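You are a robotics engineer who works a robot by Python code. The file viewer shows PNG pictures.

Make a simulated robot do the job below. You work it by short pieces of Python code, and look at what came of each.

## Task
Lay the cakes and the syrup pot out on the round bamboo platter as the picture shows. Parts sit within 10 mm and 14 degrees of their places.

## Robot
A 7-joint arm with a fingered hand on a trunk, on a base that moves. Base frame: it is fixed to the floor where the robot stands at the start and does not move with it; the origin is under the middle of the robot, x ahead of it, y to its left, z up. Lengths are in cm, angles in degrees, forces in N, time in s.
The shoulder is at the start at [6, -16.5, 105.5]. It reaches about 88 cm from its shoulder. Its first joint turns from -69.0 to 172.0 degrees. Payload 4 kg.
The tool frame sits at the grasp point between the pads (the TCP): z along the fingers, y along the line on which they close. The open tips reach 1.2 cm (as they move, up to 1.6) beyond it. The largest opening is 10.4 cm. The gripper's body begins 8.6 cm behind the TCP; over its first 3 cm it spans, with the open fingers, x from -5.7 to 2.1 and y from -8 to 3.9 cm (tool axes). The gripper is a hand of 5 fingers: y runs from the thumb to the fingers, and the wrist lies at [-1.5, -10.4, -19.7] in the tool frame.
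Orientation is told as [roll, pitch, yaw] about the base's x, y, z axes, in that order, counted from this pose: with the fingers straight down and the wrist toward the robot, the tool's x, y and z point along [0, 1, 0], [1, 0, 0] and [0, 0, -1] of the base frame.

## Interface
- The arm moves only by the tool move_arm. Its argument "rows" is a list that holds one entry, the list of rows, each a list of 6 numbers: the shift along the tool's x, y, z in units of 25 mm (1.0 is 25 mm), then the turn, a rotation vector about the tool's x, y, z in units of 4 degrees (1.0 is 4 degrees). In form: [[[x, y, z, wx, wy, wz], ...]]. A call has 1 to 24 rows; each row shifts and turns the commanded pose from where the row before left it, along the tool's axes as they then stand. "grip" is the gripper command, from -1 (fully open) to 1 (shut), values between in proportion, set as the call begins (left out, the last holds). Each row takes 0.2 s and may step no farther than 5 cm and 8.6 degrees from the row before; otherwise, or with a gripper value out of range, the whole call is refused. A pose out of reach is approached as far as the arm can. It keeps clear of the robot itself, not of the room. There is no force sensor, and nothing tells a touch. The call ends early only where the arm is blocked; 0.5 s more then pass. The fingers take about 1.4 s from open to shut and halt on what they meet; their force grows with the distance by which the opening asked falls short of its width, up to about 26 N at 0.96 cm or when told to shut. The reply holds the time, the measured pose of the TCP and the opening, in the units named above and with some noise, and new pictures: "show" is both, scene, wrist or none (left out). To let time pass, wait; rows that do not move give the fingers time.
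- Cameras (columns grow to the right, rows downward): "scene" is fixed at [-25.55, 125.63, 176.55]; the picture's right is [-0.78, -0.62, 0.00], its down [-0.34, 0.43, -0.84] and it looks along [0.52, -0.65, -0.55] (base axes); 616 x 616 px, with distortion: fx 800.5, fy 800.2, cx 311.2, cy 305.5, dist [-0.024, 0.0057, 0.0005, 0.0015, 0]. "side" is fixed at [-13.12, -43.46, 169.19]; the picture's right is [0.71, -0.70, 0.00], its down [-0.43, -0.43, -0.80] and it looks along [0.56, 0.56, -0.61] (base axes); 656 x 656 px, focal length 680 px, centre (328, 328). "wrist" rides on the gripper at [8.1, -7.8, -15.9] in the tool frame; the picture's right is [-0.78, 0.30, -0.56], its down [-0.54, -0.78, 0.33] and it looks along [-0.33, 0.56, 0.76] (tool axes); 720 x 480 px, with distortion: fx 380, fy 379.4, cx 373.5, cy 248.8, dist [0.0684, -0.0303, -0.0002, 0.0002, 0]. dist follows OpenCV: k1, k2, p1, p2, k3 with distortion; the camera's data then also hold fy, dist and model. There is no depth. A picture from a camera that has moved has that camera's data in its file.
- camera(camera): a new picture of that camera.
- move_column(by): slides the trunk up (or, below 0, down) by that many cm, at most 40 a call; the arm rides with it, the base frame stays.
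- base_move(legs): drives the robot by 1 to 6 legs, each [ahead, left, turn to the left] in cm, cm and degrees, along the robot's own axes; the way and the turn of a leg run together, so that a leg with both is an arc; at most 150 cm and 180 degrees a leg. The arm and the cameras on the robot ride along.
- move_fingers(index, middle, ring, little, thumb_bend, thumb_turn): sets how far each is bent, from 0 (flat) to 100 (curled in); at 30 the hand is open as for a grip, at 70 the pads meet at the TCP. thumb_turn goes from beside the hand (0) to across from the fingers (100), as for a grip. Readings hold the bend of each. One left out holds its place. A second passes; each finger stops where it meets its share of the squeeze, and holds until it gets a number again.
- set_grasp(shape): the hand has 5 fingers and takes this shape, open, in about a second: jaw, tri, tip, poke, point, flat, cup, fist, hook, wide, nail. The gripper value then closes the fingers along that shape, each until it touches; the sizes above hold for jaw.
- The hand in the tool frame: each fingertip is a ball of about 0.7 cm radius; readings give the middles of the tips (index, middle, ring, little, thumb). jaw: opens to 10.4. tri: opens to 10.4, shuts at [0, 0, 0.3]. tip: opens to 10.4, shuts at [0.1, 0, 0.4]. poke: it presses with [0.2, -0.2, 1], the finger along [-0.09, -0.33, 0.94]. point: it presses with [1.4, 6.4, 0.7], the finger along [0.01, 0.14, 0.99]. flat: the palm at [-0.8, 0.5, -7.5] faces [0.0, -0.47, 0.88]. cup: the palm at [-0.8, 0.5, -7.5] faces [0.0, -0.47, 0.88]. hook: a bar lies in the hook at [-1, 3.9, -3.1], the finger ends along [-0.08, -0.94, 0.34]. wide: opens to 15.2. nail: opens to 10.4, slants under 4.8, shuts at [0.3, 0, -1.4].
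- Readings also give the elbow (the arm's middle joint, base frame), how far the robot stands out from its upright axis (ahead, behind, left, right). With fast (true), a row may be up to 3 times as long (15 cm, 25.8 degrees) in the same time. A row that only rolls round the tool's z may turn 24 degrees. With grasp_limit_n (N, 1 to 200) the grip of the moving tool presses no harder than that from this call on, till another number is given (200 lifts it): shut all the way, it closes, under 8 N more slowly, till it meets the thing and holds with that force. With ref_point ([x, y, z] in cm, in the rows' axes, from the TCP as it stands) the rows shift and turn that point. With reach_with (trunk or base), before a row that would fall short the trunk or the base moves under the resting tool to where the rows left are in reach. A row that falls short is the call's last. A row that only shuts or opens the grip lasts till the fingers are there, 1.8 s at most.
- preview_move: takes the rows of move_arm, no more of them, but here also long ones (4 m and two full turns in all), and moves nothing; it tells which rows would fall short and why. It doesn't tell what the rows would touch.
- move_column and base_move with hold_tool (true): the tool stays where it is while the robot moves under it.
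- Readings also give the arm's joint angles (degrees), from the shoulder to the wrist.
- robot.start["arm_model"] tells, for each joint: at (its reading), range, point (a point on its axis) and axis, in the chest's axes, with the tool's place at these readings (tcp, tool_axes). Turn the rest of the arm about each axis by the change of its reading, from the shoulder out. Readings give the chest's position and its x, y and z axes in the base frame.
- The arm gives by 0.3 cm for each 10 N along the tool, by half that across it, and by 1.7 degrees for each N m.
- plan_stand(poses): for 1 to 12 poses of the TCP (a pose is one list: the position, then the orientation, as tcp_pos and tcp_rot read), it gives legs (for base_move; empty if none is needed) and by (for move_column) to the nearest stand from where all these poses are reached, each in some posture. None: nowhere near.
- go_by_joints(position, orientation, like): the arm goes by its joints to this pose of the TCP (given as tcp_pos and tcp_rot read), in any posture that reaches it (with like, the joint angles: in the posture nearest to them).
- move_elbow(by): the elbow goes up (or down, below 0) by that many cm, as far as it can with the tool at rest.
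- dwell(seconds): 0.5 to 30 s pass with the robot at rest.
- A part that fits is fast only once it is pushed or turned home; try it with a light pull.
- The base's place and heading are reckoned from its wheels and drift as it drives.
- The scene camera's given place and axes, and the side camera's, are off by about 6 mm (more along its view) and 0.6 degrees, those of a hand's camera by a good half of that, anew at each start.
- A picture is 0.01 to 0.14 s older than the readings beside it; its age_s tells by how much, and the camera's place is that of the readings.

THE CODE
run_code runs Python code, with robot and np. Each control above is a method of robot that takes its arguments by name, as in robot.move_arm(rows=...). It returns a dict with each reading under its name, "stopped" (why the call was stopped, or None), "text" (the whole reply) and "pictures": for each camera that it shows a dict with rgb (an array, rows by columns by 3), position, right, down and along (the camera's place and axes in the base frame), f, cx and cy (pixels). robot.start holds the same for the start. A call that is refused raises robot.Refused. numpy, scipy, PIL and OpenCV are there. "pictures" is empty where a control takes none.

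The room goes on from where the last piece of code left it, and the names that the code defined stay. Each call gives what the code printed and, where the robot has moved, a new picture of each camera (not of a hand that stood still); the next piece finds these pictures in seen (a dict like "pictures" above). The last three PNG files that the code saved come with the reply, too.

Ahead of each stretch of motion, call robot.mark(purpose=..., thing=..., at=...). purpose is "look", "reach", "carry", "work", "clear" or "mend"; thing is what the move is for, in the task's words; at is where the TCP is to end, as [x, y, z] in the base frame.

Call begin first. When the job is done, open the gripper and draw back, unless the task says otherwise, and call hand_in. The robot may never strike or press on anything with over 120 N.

Request:
begin()

```text
The code runs in /workdir/runs/start0.
clock: 0.0
tcp_pos: [47.45, -21.73, 106.92]
tcp_rot: [0.1, 0.1, 0.0]
opening: 10.36
shape: jaw
bend: [30.0, 30.0, 30.0, 30.0, 30.0, 97.0]
fingertips: [[0.61, 5.79, 0.26], [-1.12, 5.94, 0.34], [-2.8, 5.95, -0.02], [-4.25, 5.65, -1.87], [0.03, -5.91, 0.15]]
joint angles: [-7.9, 130.8, 28.5, 116.8, 107.1, -57.8, 47.1]
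elbow: [10.79, -41.69, 127.99]
trunk travel left (down, up): [-55.0, 36.0]
robot x, y, heading: [-0.05, 0.29, -0.2]
stands out: [55.1, 24.0, 24.0, 50.1]
chest position: [0.09, -0.29, 105.47]
chest axes: [[1.0, 0.0, -0.0015], [0.0, 1.0, 0.0029], [0.0015, -0.0029, 1.0]]
at 0 s; pictures: scene, wrist, side
```

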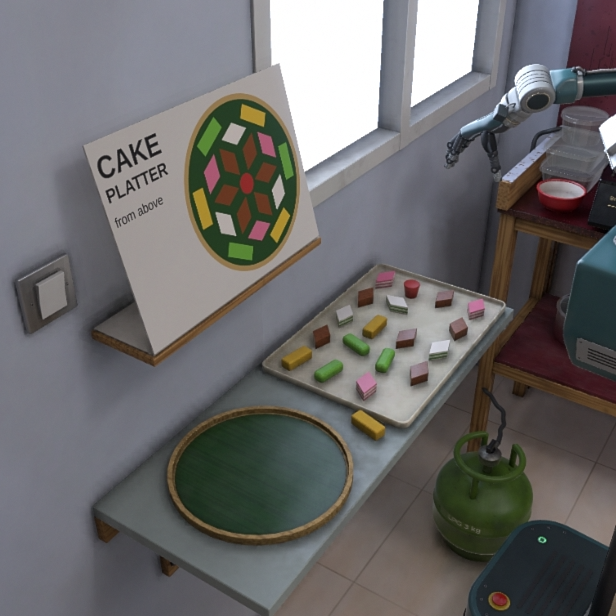

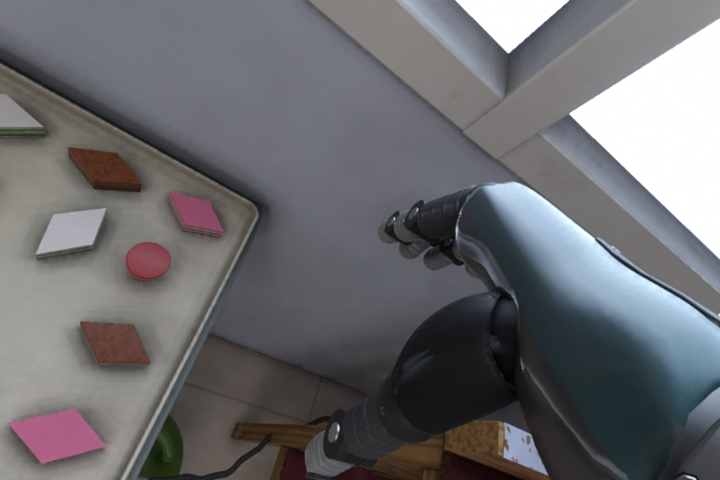

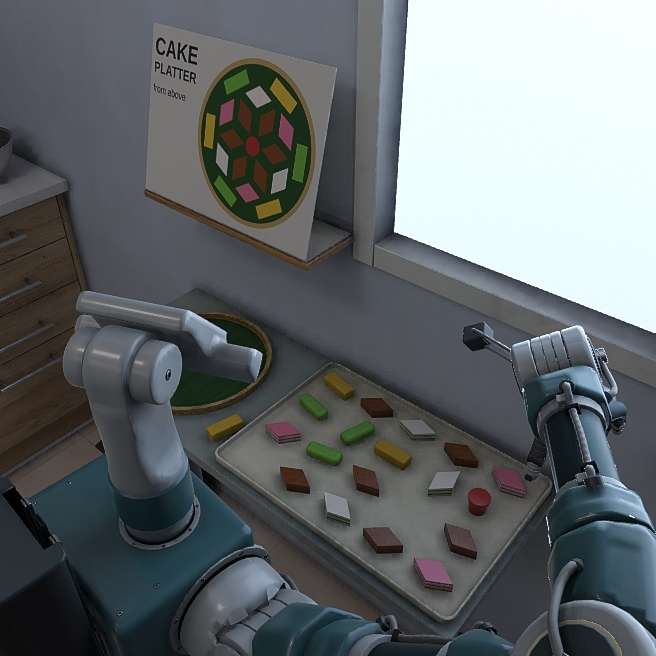

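```python
import numpy as np, cv2, json, os
from PIL import Image
s=robot.start
print(s.keys())
for k,v in s.items():
    if k!='pictures': print(k, v)
for k,p in s['pictures'].items():
    print(k,{a:(b if a!='rgb' else b.shape) for a,b in p.items()})
    Image.fromarray(p['rgb']).save(f'start_{k}.png')
print(os.getcwd(), os.listdir('.'))
```

```text
dict_keys(['stopped', 'text', 'clock', 'tcp_pos', 'tcp_rot', 'opening', 'shape', 'bend', 'fingertips', 'joint angles', 'elbow', 'trunk travel left (down, up)', 'robot x, y, heading', 'stands out', 'chest position', 'chest axes', 'pictures', 'arm_model'])
stopped None
text clock: 0.0
tcp_pos: [47.45, -21.73, 106.92]
tcp_rot: [0.1, 0.1, 0.0]
opening: 10.36
shape: jaw
bend: [30.0, 30.0, 30.0, 30.0, 30.0, 97.0]
fingertips: [[0.61, 5.79, 0.26], [-1.12, 5.94, 0.34], [-2.8, 5.95, -0.02], [-4.25, 5.65, -1.87], [0.03, -5.91, 0.15]]
joint angles: [-7.9, 130.8, 28.5, 116.8, 107.1, -57.8, 47.1]
elbow: [10.79, -41.69, 127.99]
trunk travel left (down, up): [-55.0, 36.0]
robot x, y, heading: [-0.05, 0.29, -0.2]
stands out: [55.1, 24.0, 24.0, 50.1]
chest position: [0.09, -0.29, 105.47]
chest axes: [[1.0, 0.0, -0.0015], [0.0, 1.0, 0.0029], [0.0015, -0.0029, 1.0]]
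clock 0.0
tcp_pos [47.45, -21.73, 106.92]
tcp_rot [0.1, 0.1, 0.0]
opening 10.36
shape jaw
bend [30.0, 30.0, 30.0, 30.0, 30.0, 97.0]
fingertips [[0.61, 5.79, 0.26], [-1.12, 5.94, 0.34], [-2.8, 5.95, -0.02], [-4.25, 5.65, -1.87], [0.03, -5.91, 0.15]]
joint angles [-7.9, 130.8, 28.5, 116.8, 107.1, -57.8, 47.1]
elbow [10.79, -41.69, 127.99]
trunk travel left (down, up) [-55.0, 36.0]
robot x, y, heading [-0.05, 0.29, -0.2]
stands out [55.1, 24.0, 24.0, 50.1]
chest position [0.09, -0.29, 105.47]
chest axes [[1.0, 0.0, -0.0015], [0.0, 1.0, 0.0029], [0.0015, -0.0029, 1.0]]
arm_model {'at': [-7.9, 130.76, 28.54, 116.77, 107.05, -57.82, 47.05], 'range': [[-66.0, 170.0], [-23.0, 147.0], [-147.0, 147.0], [2.0, 144.0], [-164.0, 164.0], [-115.0, 115.0], [-172.0, 172.0]], 'point': [[5.84, -9.19, 0.03], [5.84, -16.19, 0.05], [6.75, -23.9, 6.67], [10.7, -41.25, 22.59], [19.69, -35.98, 23.15], [36.68, -22.5, 21.41], [40.0, -22.52, 17.02]], 'axis': [[0.0, -1.0, 0.0029], [-0.9907, 0.0004, 0.136], [0.0888, -0.7556, 0.649], [-0.3828, 0.5757, 0.7226], [0.781, 0.6195, -0.0798], [0.5841, -0.6791, 0.4446], [0.6032, -0.0034, -0.7976]], 'slides': [False, False, False, False, False, False, False], 'tcp': [47.16, -21.08, 1.7], 'tool_axes': [[-0.0004, 1.0, -0.0045], [1.0, 0.0004, 0.0017], [0.0017, -0.0045, -1.0]]}
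scene {'position': array([-25.55, 125.63, 176.55]), 'right': array([-0.7823, -0.6229,  0.    ]), 'down': array([-0.3415,  0.4289, -0.8363]), 'along': array([ 0.5209, -0.6543, -0.5482]), 'f': 800.5, 'cx': 311.2, 'cy': 305.5, 'fy': 800.2, 'dist': array([-0.024 ,  0.0057,  0.0005,  0.0015,  0.    ]), 'model': 'radial', 'age_s': 0.034, 'rgb': (616, 616, 3)}
wrist {'position': array([ 39.72, -13.65, 122.83]), 'right': array([ 0.2977, -0.7769,  0.5548]), 'down': array([-0.7777, -0.5345, -0.3308]), 'along': array([ 0.5536, -0.333 , -0.7633]), 'f': 380.0, 'cx': 373.5, 'cy': 248.8, 'fy': 379.4, 'dist': array([ 0.0684, -0.0303, -0.0002,  0.0002,  0.    ]), 'model': 'radial', 'age_s': 0.045, 'rgb': (480, 720, 3)}
side {'position': array([-13.12, -43.46, 169.19]), 'right': array([ 0.7095, -0.7047,  0.    ]), 'down': array([-0.4269, -0.4298, -0.7957]), 'along': array([ 0.5607,  0.5645, -0.6057]), 'f': 680.1, 'cx': 328.0, 'cy': 328.0, 'age_s': 0.03, 'rgb': (656, 656, 3)}
/workdir/runs/start0 ['start_scene.png', 'start_side.png', 'start_wrist.png', 'now.json', '.link', '.new', '.mark', '.shown', 'printed.txt', 'pics']
at 0 s; pictures: start_scene.png, start_wrist.png, start_side.png
```

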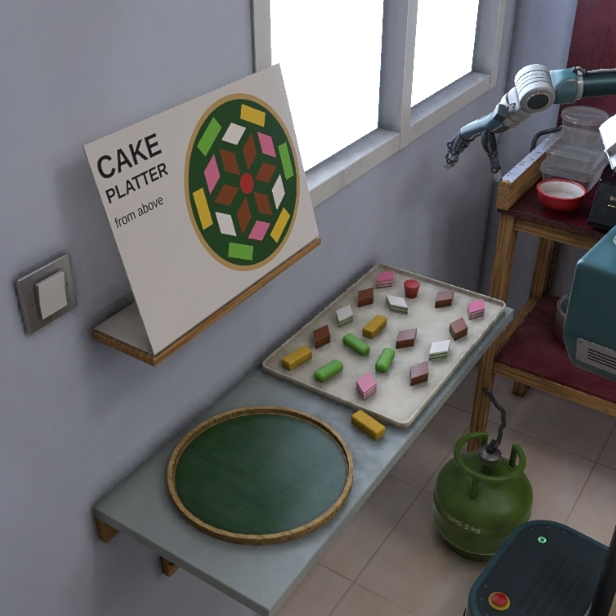

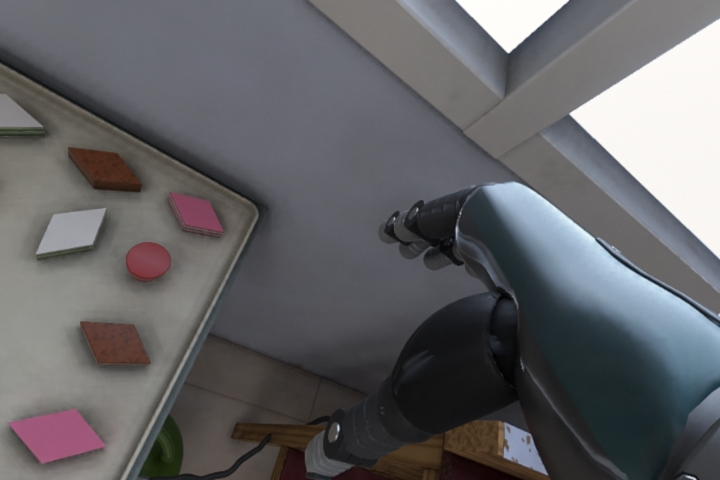

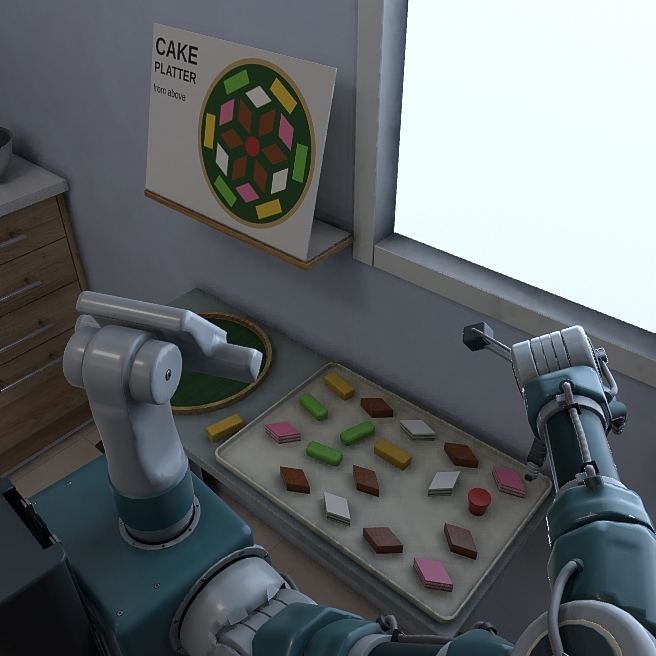

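```python
def grab(cam,n=6):
    ims=[];p=None
    for i in range(n):
        r=robot.camera(camera=cam)
        p=r['pictures'][cam]
        ims.append(p['rgb'].astype(np.float32))
    p=dict(p); p['rgb']=np.clip(np.mean(ims,0)+.5,0,255).astype(np.uint8); p['ims']=ims
    return p
S0={c:grab(c,8) for c in ['scene','side','wrist']}
for c in S0:
    print(c,S0[c]['position'],S0[c]['right'],np.std(S0[c]['ims'],0).mean())
def crop(im,x0,y0,x1,y1,k,name=None,gain=1.0):
    c=im[y0:y1,x0:x1].astype(np.float32)*gain
    c=cv2.resize(np.clip(c,0,255).astype(np.uint8),None,fx=k,fy=k,interpolation=cv2.INTER_CUBIC)
    if name: Image.fromarray(c).save(name)
    return c
crop(S0['scene']['rgb'],70,50,340,380,3.5,'a.png',1.2)
crop(S0['side']['rgb'],135,10,365,280,4,'b.png',1.5)
crop(S0['side']['rgb'],190,340,570,640,3,'c.png',1.5);
```

```text
scene [-25.55 125.63 176.55] [-0.7823 -0.6229  0.    ] 0.69054735
side [-13.12 -43.46 169.19] [ 0.7095 -0.7047  0.    ] 0.66494364
wrist [ 39.72 -13.65 122.83] [ 0.2977 -0.7769  0.5548] 4.9891315
at 0 s; pictures: a.png, b.png, c.png
```

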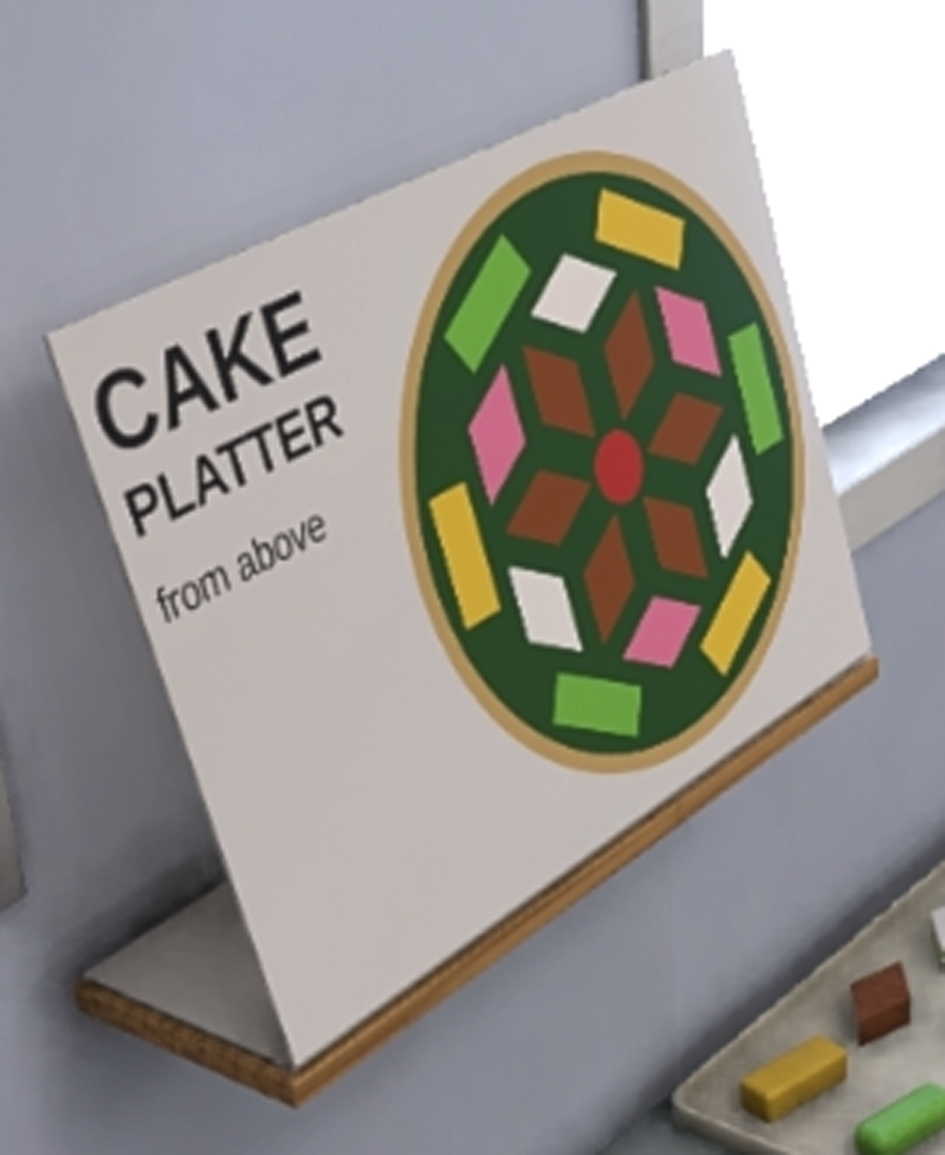

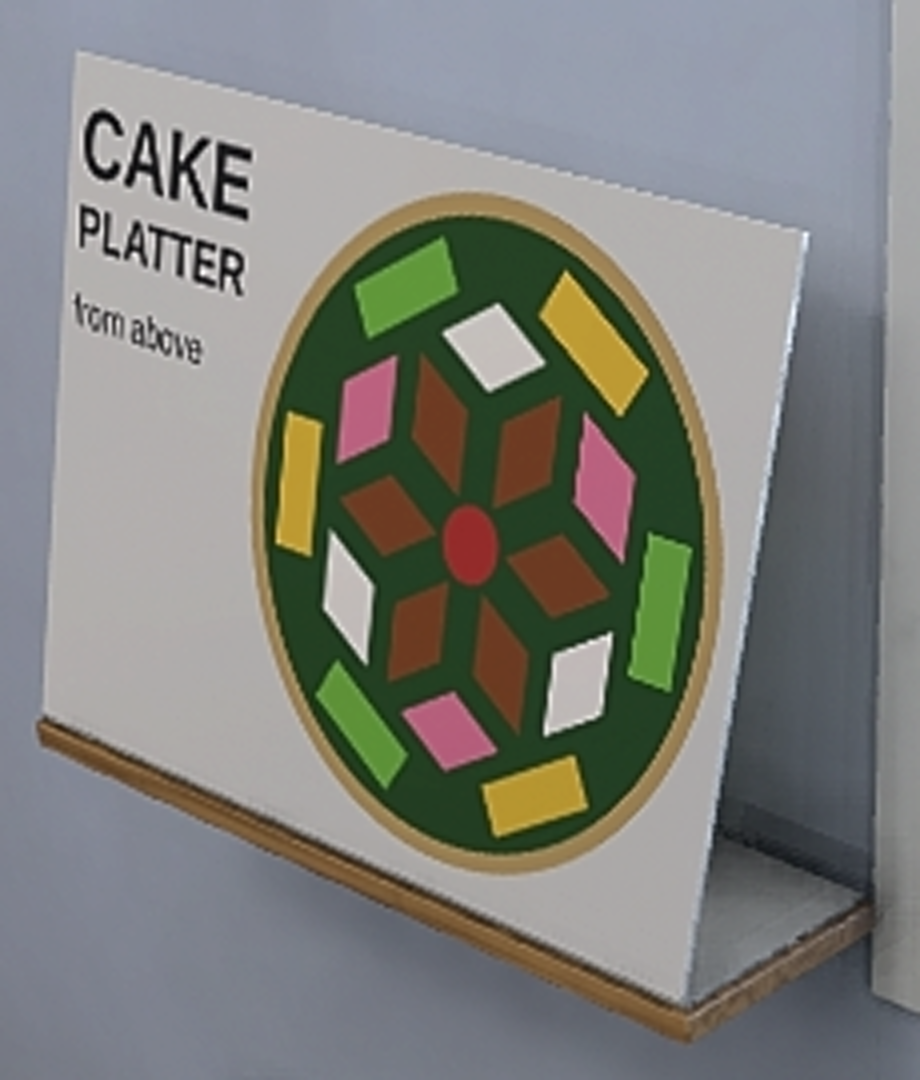

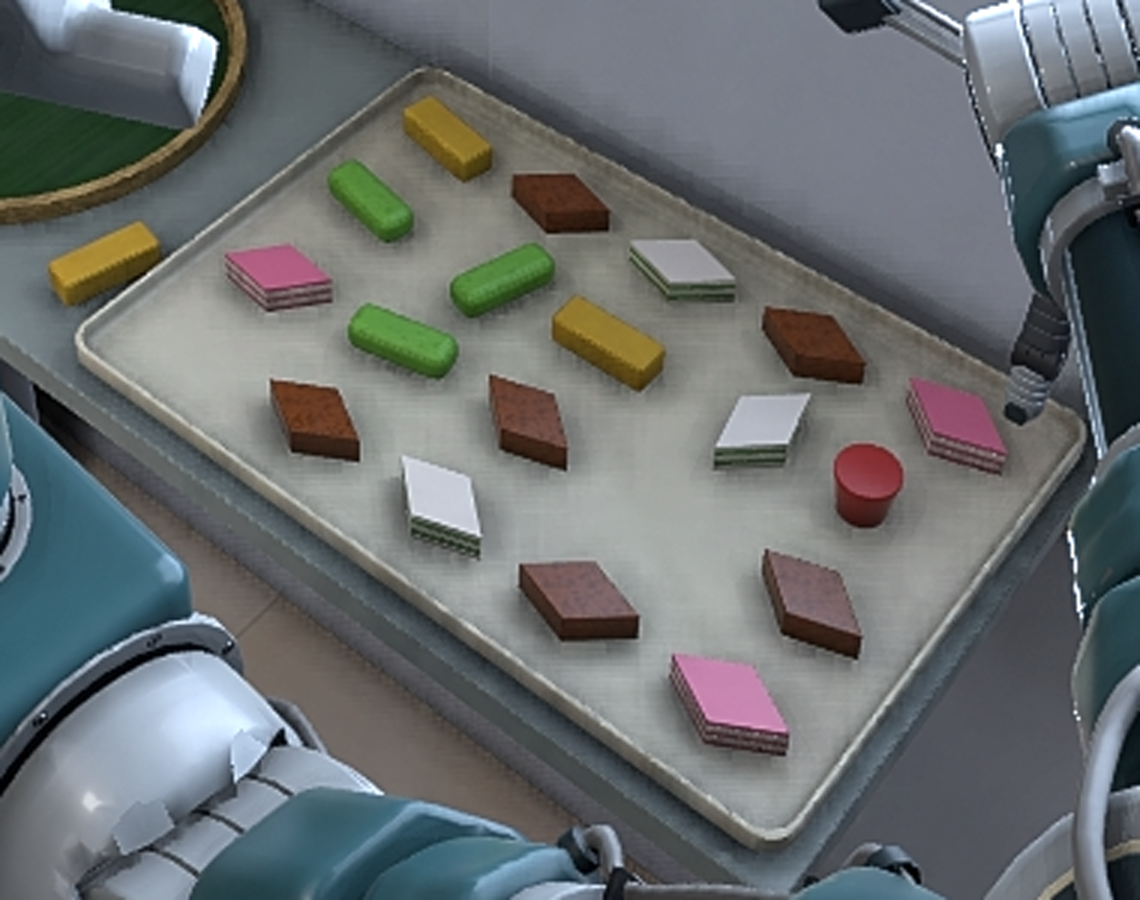

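```python
crop(S0['scene']['rgb'],250,250,530,450,4,'a.png',1.2)
crop(S0['scene']['rgb'],80,380,400,616,3.5,'b.png',1.2)
crop(S0['wrist']['rgb'],0,50,300,480,2.5,'c.png',1.2);
```

```text
at 0 s; pictures: a.png, b.png, c.png
```

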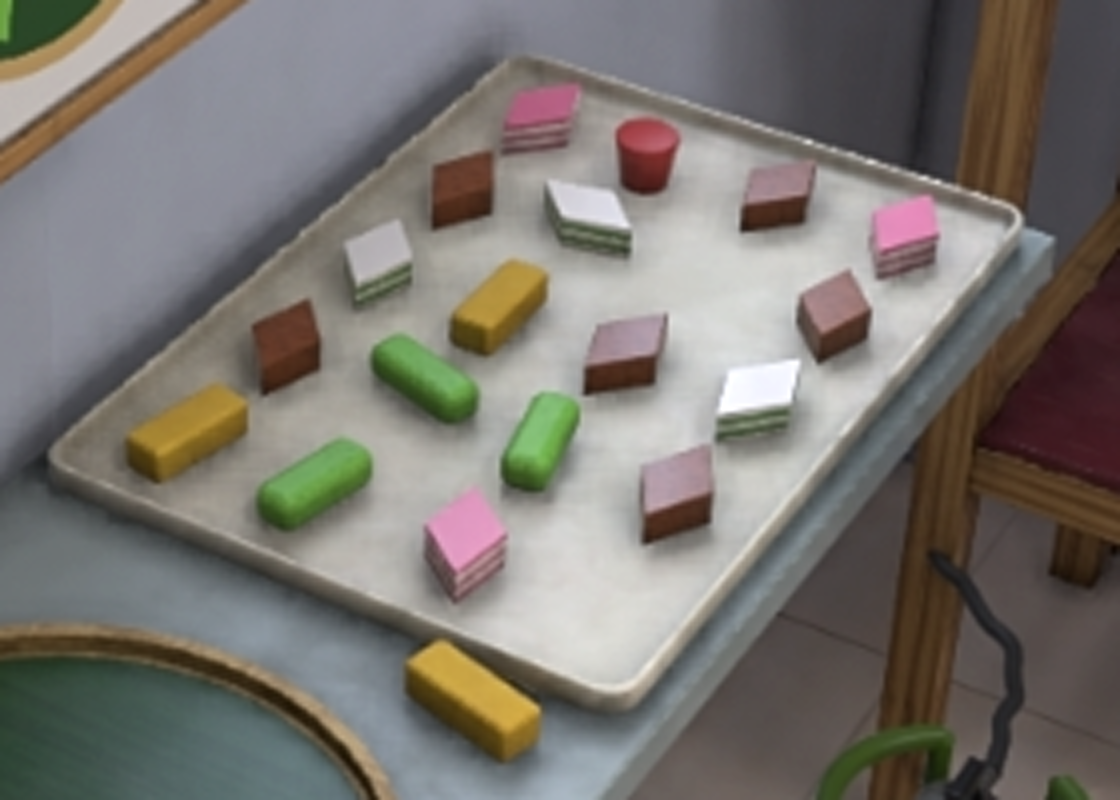

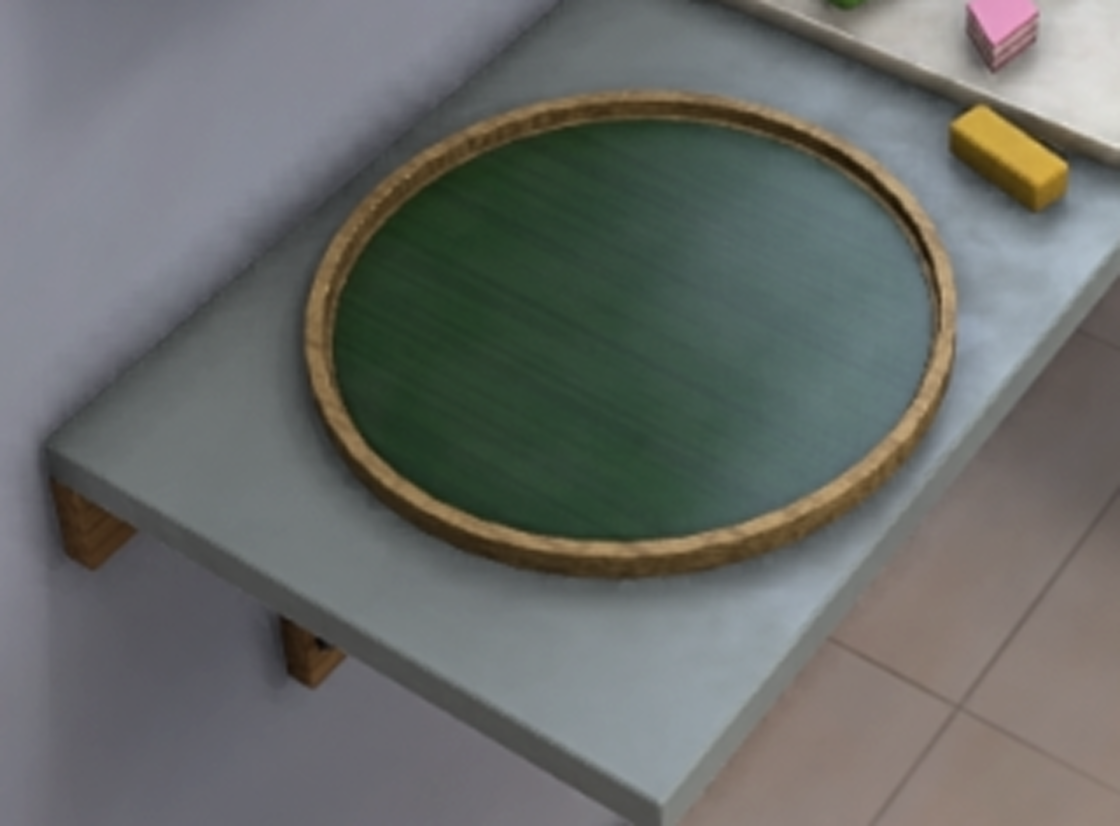

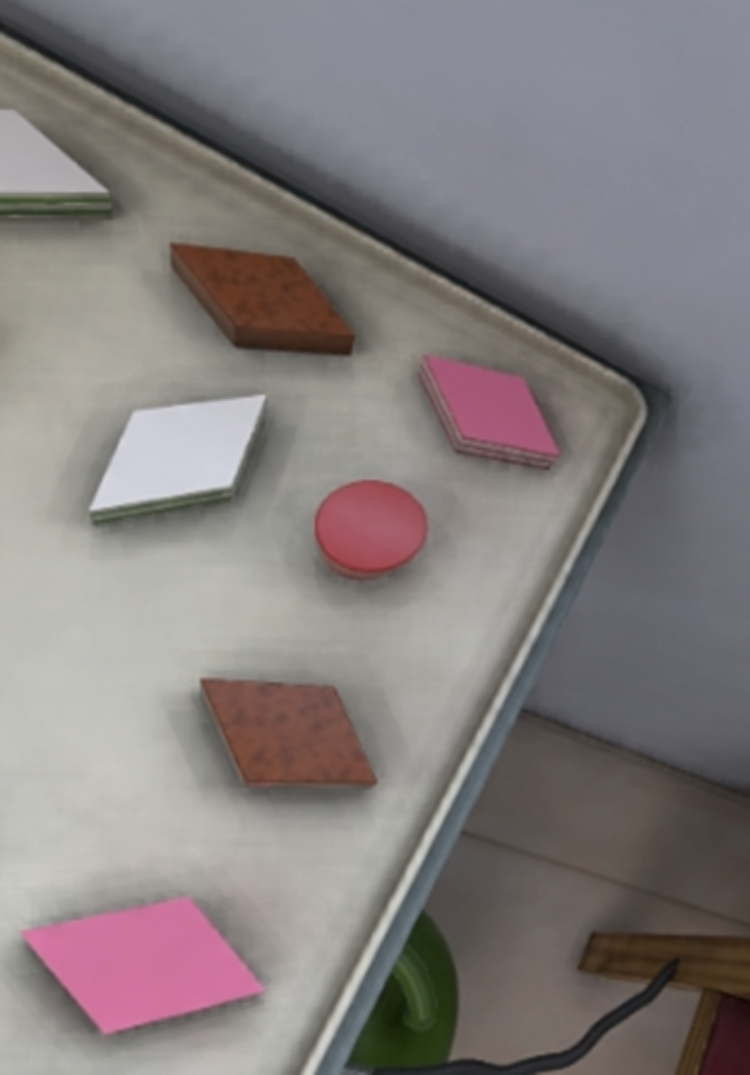

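```python
from scipy.spatial.transform import Rotation as Rot
from scipy.optimize import least_squares
class Cam:
    def __init__(s,p,d=None):
        s.p=np.array(p['position'],float)
        R=np.array([p['right'],p['down'],p['along']],float)
        u,_,vt=np.linalg.svd(R); s.R=u@vt
        s.fx=p['f']; s.fy=p.get('fy',p['f']); s.cx=p['cx']; s.cy=p['cy']
        s.dist=np.array(p.get('dist',np.zeros(5)),float)
        s.rgb=p.get('rgb')
        if d is not None:
            s.p=s.p+s.R.T@np.array(d[:3]); s.R=Rot.from_rotvec(np.radians(d[3:6])).as_matrix()@s.R
    def proj(s,P):
        P=np.asarray(P,float); Q=(P-s.p)@s.R.T
        x=Q[...,0]/Q[...,2]; y=Q[...,1]/Q[...,2]
        k1,k2,p1,p2,k3=s.dist; r2=x*x+y*y
        g=1+k1*r2+k2*r2**2+k3*r2**3
        xd=x*g+2*p1*x*y+p2*(r2+2*x*x); yd=y*g+p1*(r2+2*y*y)+2*p2*x*y
        return np.stack([s.fx*xd+s.cx+s.off,s.fy*yd+s.cy+s.off],-1)
    off=0.0
    def ray(s,uv):
        uv=np.asarray(uv,float); sh=uv.shape[:-1]
        K=np.array([[s.fx,0,s.cx+s.off],[0,s.fy,s.cy+s.off],[0,0,1]])
        n=cv2.undistortPointsIter(uv.reshape(-1,1,2),K,s.dist,None,None,(3,30,1e-9)).reshape(-1,2)
        d=np.c_[n,np.ones(len(n))]@s.R
        d/=np.linalg.norm(d,axis=1,keepdims=True)
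        return d.reshape(*sh,3)
    def onz(s,uv,z):
        d=s.ray(uv); t=(z-s.p[2])/d[...,2]
        return s.p+d*t[...,None]
def tri(obs):
    A=np.zeros((3,3));b=np.zeros(3)
    for c,uv in obs:
        d=c.ray(uv); M=np.eye(3)-np.outer(d,d); A+=M;b+=M@c.p
    X=np.linalg.solve(A,b)
    return X,[np.round(c.proj(X)-uv,1) for c,uv in obs]
def un(x0,y0,k): return lambda X,Y: np.array([x0+(X+.5)/k-.5,y0+(Y+.5)/k-.5])
sc=un(250,250,4); sd=un(190,340,3); wr=un(0,50,2.5)
C={k:Cam(S0[k]) for k in S0}
pts={'Y1':((447,138),(186,432)),'G1':((370,200),(315,483)),'P1':((278,275),(466,543)),'G2':((502,278),(425,378)),'G3':((403,340),(540,440)),
'B1':((560,202),(286,345)),'W1':((682,268),(378,262)),'Y2':((607,342),(499,305)),'B2':((813,344),(462,189)),'P2':((957,425),(540,118)),
'W2':((762,430),(588,217)),'Pot':((867,483),(647,155)),'B3':((315,418),(677,493)),'B4':((528,420),(625,352)),'W3':((440,505),(757,398)),
'B5':((578,600),(834,314)),'B6':((811,603),(778,196)),'P3':((729,703),(905,236)),'Y3':((105,263),(473,700))}
X0={}
for k,(a,b) in pts.items():
    X,e=tri([(C['side'],sd(*a)),(C['scene'],sc(*b))]); X0[k]=X; print(k,X.round(1),e)
print('pot top', tri([(C['side'],sd(868,470)),(C['scene'],sc(647,135)),(C['wrist'],wr(371,526))]))
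sc2=un(70,50,3.5); sd2=un(135,10,4)
for n,a,b in [('TL',(78,51),(48,335)),('TR',(806,233),(730,50)),('BR',(686,1003),(870,652)),('BL',(44,714),(297,1068)),('ctr',(470,545),(618,467))]:
    print(n,tri([(C['side'],sd2(*a)),(C['scene'],sc2(*b))]))
```

```text
Y1 [58.2 25.7 78.8] [array([-1.1,  1.8]), array([-1.3, -1.6])]
G1 [50.6 25.  78.9] [array([-1.3,  2. ]), array([-1.5, -1.7])]
P1 [42.  24.2 78.9] [array([-1.6,  2.2]), array([-1.7, -1.9])]
G2 [51.5 14.5 78.9] [array([-1.4,  2.2]), array([-1.5, -1.7])]
G3 [43.8 15.2 78.9] [array([-1.4,  2. ]), array([-1.5, -1.6])]
B1 [59.  16.5 78.8] [array([-1.2,  2. ]), array([-1.3, -1.7])]
W1 [59.8  7.3 78.9] [array([-1.4,  2.3]), array([-1.4, -1.8])]
Y2 [52.2  6.6 78.9] [array([-1.2,  1.9]), array([-1.2, -1.4])]
B2 [60.7 -1.9 78.7] [array([-1.4,  2.3]), array([-1.3, -1.6])]
P2 [ 61.6 -11.2  78.6] [array([-1.3,  2.2]), array([-1.1, -1.5])]
W2 [53.4 -3.8 78.8] [array([-1.4,  2.3]), array([-1.3, -1.5])]
Pot [ 53.8 -10.4  79.6] [array([-1.7,  2.8]), array([-1.5, -1.8])]
B3 [36.1 14.5 78.8] [array([-1.7,  2.3]), array([-1.7, -1.7])]
B4 [44.6  6.  78.8] [array([-1.4,  2.1]), array([-1.4, -1.5])]
W3 [37.   5.3 78.9] [array([-1.3,  1.8]), array([-1.2, -1.2])]
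B5 [37.8 -3.9 78.8] [array([-1.4,  2.1]), array([-1.3, -1.3])]
B6 [ 46.3 -12.5  78.6] [array([-1.4,  2.3]), array([-1.2, -1.3])]
P3 [ 38.6 -13.1  78.8] [array([-1.6,  2.5]), array([-1.4, -1.4])]
Y3 [35.5 32.9 78.4] [array([-1.5,  2. ]), array([-1.8, -1.8])]
pot top (array([ 53.58068432, -10.05142585,  80.97675288]), [array([-3.6,  1.3]), array([-0.9, -1. ]), array([4.9, 0.2])])
TL (array([ 55.59914515,  69.60266172, 138.97507244]), [array([-0.4,  1.9]), array([-1. , -2.5])])
TR (array([ 59.25227189,  27.90676262, 138.93269831]), [array([-0.9,  3.1]), array([-0.8, -2.7])])
BR (array([ 51.61022888,  27.16612499, 109.75888927]), [array([-1.4,  2.8]), array([-1.5, -2.5])])
BL (array([ 47.83234716,  69.06734938, 109.77369547]), [array([-1.,  2.]), array([-1.7, -2.6])])
ctr (array([ 54.01256228,  42.22447346, 124.5073547 ]), [array([-0.8,  2.1]), array([-1.1, -2.2])])
at 0 s; pictures: none, as the robot has not moved
```

```python
cardpx={'side':[sd2(78,51),sd2(806,233),sd2(686,1003),sd2(44,714)],'scene':[sc2(48,335),sc2(730,50),sc2(870,652),sc2(297,1068)]}
cw=np.array([tri([(C['side'],a),(C['scene'],b)])[0] for a,b in zip(cardpx['side'],cardpx['scene'])])
print([np.linalg.norm(cw[i]-cw[(i+1)%4]).round(2) for i in range(4)])
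W,H=42.0,30.1
def undist(c,uv):
    d=c.ray(np.array(uv))@c.R.T; return d[...,:2]/d[...,2:]
cards={}
for k in ['side','scene']:
    c=C[k]
    Hm=cv2.getPerspectiveTransform(np.float32([[0,0],[W,0],[W,H],[0,H]]),np.float32(undist(c,cardpx[k])))
    u,v=np.meshgrid(np.arange(0,W,0.04),np.arange(0,H,0.04))
    q=np.stack([u,v,np.ones_like(u)],-1)@Hm.T
    P=c.p+(q/q[...,2:])@c.R
    uv=c.proj(P).astype(np.float32)
    cards[k]=cv2.remap(c.rgb,uv[...,0],uv[...,1],cv2.INTER_CUBIC)
Image.fromarray(cards['side']).save('a.png');Image.fromarray(cards['scene']).save('b.png')
def ortho(c,z,x0,x1,y0,y1,res=0.08,gain=1.0):
    # picture: up = +x, left = +y
    ys,xs=np.meshgrid(np.arange(y1,y0,-res),np.arange(x1,x0,-res))
    P=np.stack([xs,ys,np.full_like(xs,z)],-1)
    uv=c.proj(P).astype(np.float32)
    bad=((P-c.p)@c.R[2])<0.3*np.linalg.norm(P-c.p,axis=-1)
    uv[bad]=-10
    im=cv2.remap(c.rgb,uv[...,0],uv[...,1],cv2.INTER_CUBIC)
    return np.clip(im*float(gain),0,255).astype(np.uint8)
Image.fromarray(np.vstack([ortho(C['scene'],79.7,22,70,-25,85,gain=1.2),ortho(C['side'],79.7,22,70,-25,85,gain=1.4)])).save('c.png')
```

```text
[np.float64(41.86), np.float64(30.17), np.float64(42.07), np.float64(30.22)]
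at 0 s; pictures: a.png, b.png, c.png
```

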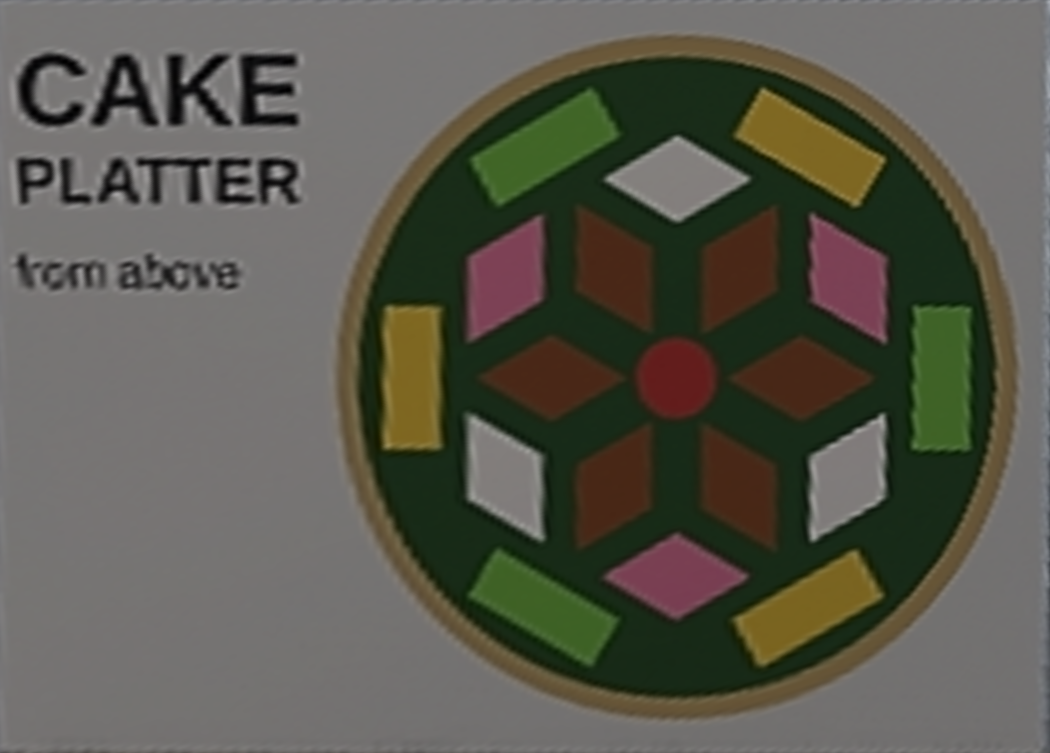

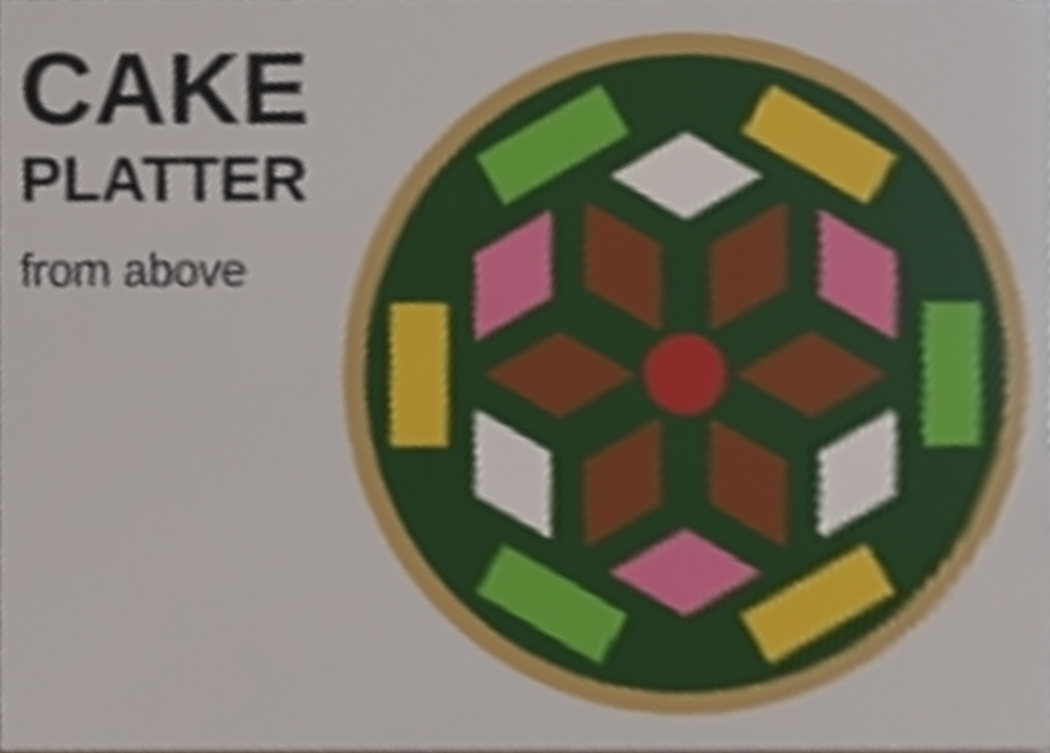

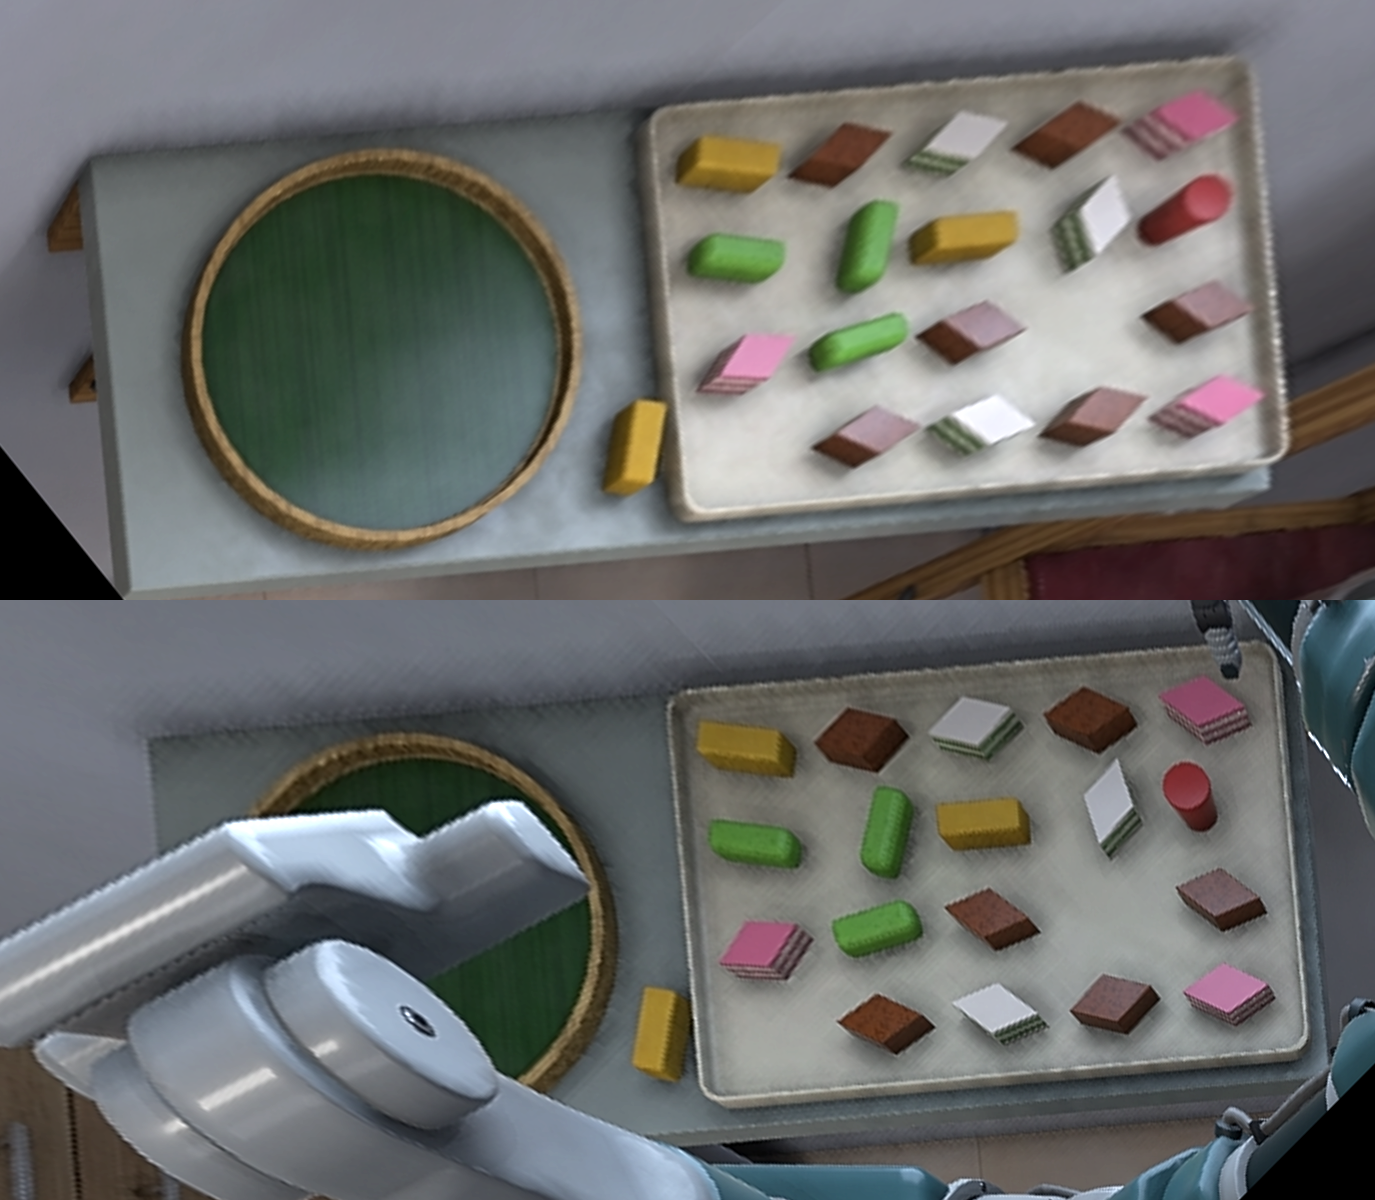

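```python
import time
from scipy import ndimage as ndi
from scipy.spatial import ConvexHull
Cam.off=-0.5
# card measurement
for k in cards:
    im=cv2.GaussianBlur(cards[k],(0,0),1).astype(float)
    c0=np.array([677,378]) if k=='side' else np.array([685,374])
    def prof(c,a,r0,r1):
        r=np.arange(r0,r1,0.5); p=c+np.outer(r,[np.cos(a),np.sin(a)])
        return r,np.stack([ndi.map_coordinates(im[...,j],[p[:,1],p[:,0]],order=1) for j in range(3)],-1)
    for nm,(r0,r1) in {'inner':(311,330),'outer':(332,355),'pot':(30,47)}.items():
        P=[]
        for a in np.radians(np.arange(0,360,5)):
            r,v=prof(c0,a,r0,r1); g=np.linalg.norm(np.gradient(v,axis=0),axis=1); g=ndi.gaussian_filter1d(g,2); rr=r[np.argmax(g)]
            P.append(c0+rr*np.array([np.cos(a),np.sin(a)]))
        P=np.array(P); f=least_squares(lambda x:np.linalg.norm(P-x[:2],axis=1)-x[2],[*c0,r0],loss='soft_l1'); print(k,nm,f.x.round(1),f.fun.std().round(2))
        if nm=='inner': cc=f.x[:2]
    bg=np.median(im[int(cc[1])-110:int(cc[1])-70,int(cc[0])-10:int(cc[0])+10].reshape(-1,3),0)
    d=np.linalg.norm(im-bg,axis=2)
    out=[]
    for r,a0 in [(125,0),(199,30),(265,0)]:
        for a in range(a0,360,60):
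            p=(cc+r*np.array([np.cos(np.radians(a)),-np.sin(np.radians(a))])).astype(int)
            lab,_=ndi.label(d>0.5*d[p[1]-5:p[1]+5,p[0]-5:p[0]+5].mean()); m=lab==lab[p[1],p[0]]
            yy,xx=np.nonzero(m); q=np.c_[xx,yy]-cc; mu=q.mean(0); ev=np.linalg.eigvalsh(np.cov(q.T))
            kk=24 if r<250 else 12
            out.append([np.linalg.norm(mu),(np.degrees(np.arctan2(-mu[1],mu[0]))-a+180)%360-180,*np.sqrt(ev*kk)])
    print(np.array(out).round(1).reshape(3,6,4).transpose(0,2,1))
```

```text
side inner [676.3 376.9 319.5] 0.72
side outer [676.6 377.  341.3] 0.82
side pot [675.9 377.8  40.1] 0.35
[[[ 1.250e+02  1.251e+02  1.249e+02  1.251e+02  1.259e+02  1.259e+02]
  [-5.000e-01 -2.000e-01 -0.000e+00  3.000e-01  1.000e-01 -5.000e-01]
  [ 8.650e+01  8.650e+01  8.790e+01  8.670e+01  8.720e+01  8.720e+01]
  [ 1.491e+02  1.501e+02  1.495e+02  1.494e+02  1.489e+02  1.485e+02]]

 [[ 1.981e+02  1.983e+02  1.977e+02  1.987e+02  1.992e+02  1.982e+02]
  [-1.000e-01 -2.000e-01 -1.000e-01  2.000e-01 -2.000e-01 -4.000e-01]
  [ 8.770e+01  8.810e+01  8.700e+01  8.750e+01  8.730e+01  8.730e+01]
  [ 1.522e+02  1.500e+02  1.500e+02  1.517e+02  1.494e+02  1.516e+02]]

 [[ 2.650e+02  2.657e+02  2.652e+02  2.650e+02  2.661e+02  2.657e+02]
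  [-2.000e-01 -1.000e-01 -2.000e-01  1.000e-01 -0.000e+00 -4.000e-01]
  [ 5.720e+01  5.760e+01  5.660e+01  5.740e+01  5.610e+01  5.650e+01]
  [ 1.443e+02  1.437e+02  1.431e+02  1.436e+02  1.424e+02  1.429e+02]]]
scene inner [685.1 373.5 319.8] 0.82
scene outer [685.2 373.3 341.6] 0.89
scene pot [684.7 373.5  40.3] 0.79
[[[ 1.256e+02  1.253e+02  1.247e+02  1.256e+02  1.253e+02  1.252e+02]
  [-1.000e-01 -3.000e-01  1.000e-01  2.000e-01 -1.000e-01  0.000e+00]
  [ 8.650e+01  8.790e+01  8.750e+01  8.630e+01  8.840e+01  8.780e+01]
  [ 1.493e+02  1.489e+02  1.490e+02  1.496e+02  1.480e+02  1.483e+02]]

 [[ 1.992e+02  1.982e+02  1.986e+02  1.994e+02  1.984e+02  1.986e+02]
  [-1.000e-01 -2.000e-01  2.000e-01 -0.000e+00 -1.000e-01  0.000e+00]
  [ 8.840e+01  8.770e+01  8.780e+01  8.760e+01  8.690e+01  8.800e+01]
  [ 1.512e+02  1.514e+02  1.507e+02  1.506e+02  1.507e+02  1.516e+02]]

 [[ 2.666e+02  2.660e+02  2.650e+02  2.665e+02  2.659e+02  2.651e+02]
  [ 1.000e-01 -2.000e-01  1.000e-01  1.000e-01 -1.000e-01 -0.000e+00]
  [ 5.840e+01  5.720e+01  5.660e+01  5.730e+01  5.620e+01  5.700e+01]
  [ 1.437e+02  1.444e+02  1.436e+02  1.428e+02  1.414e+02  1.438e+02]]]
at 0 s; pictures: none, as the robot has not moved
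```

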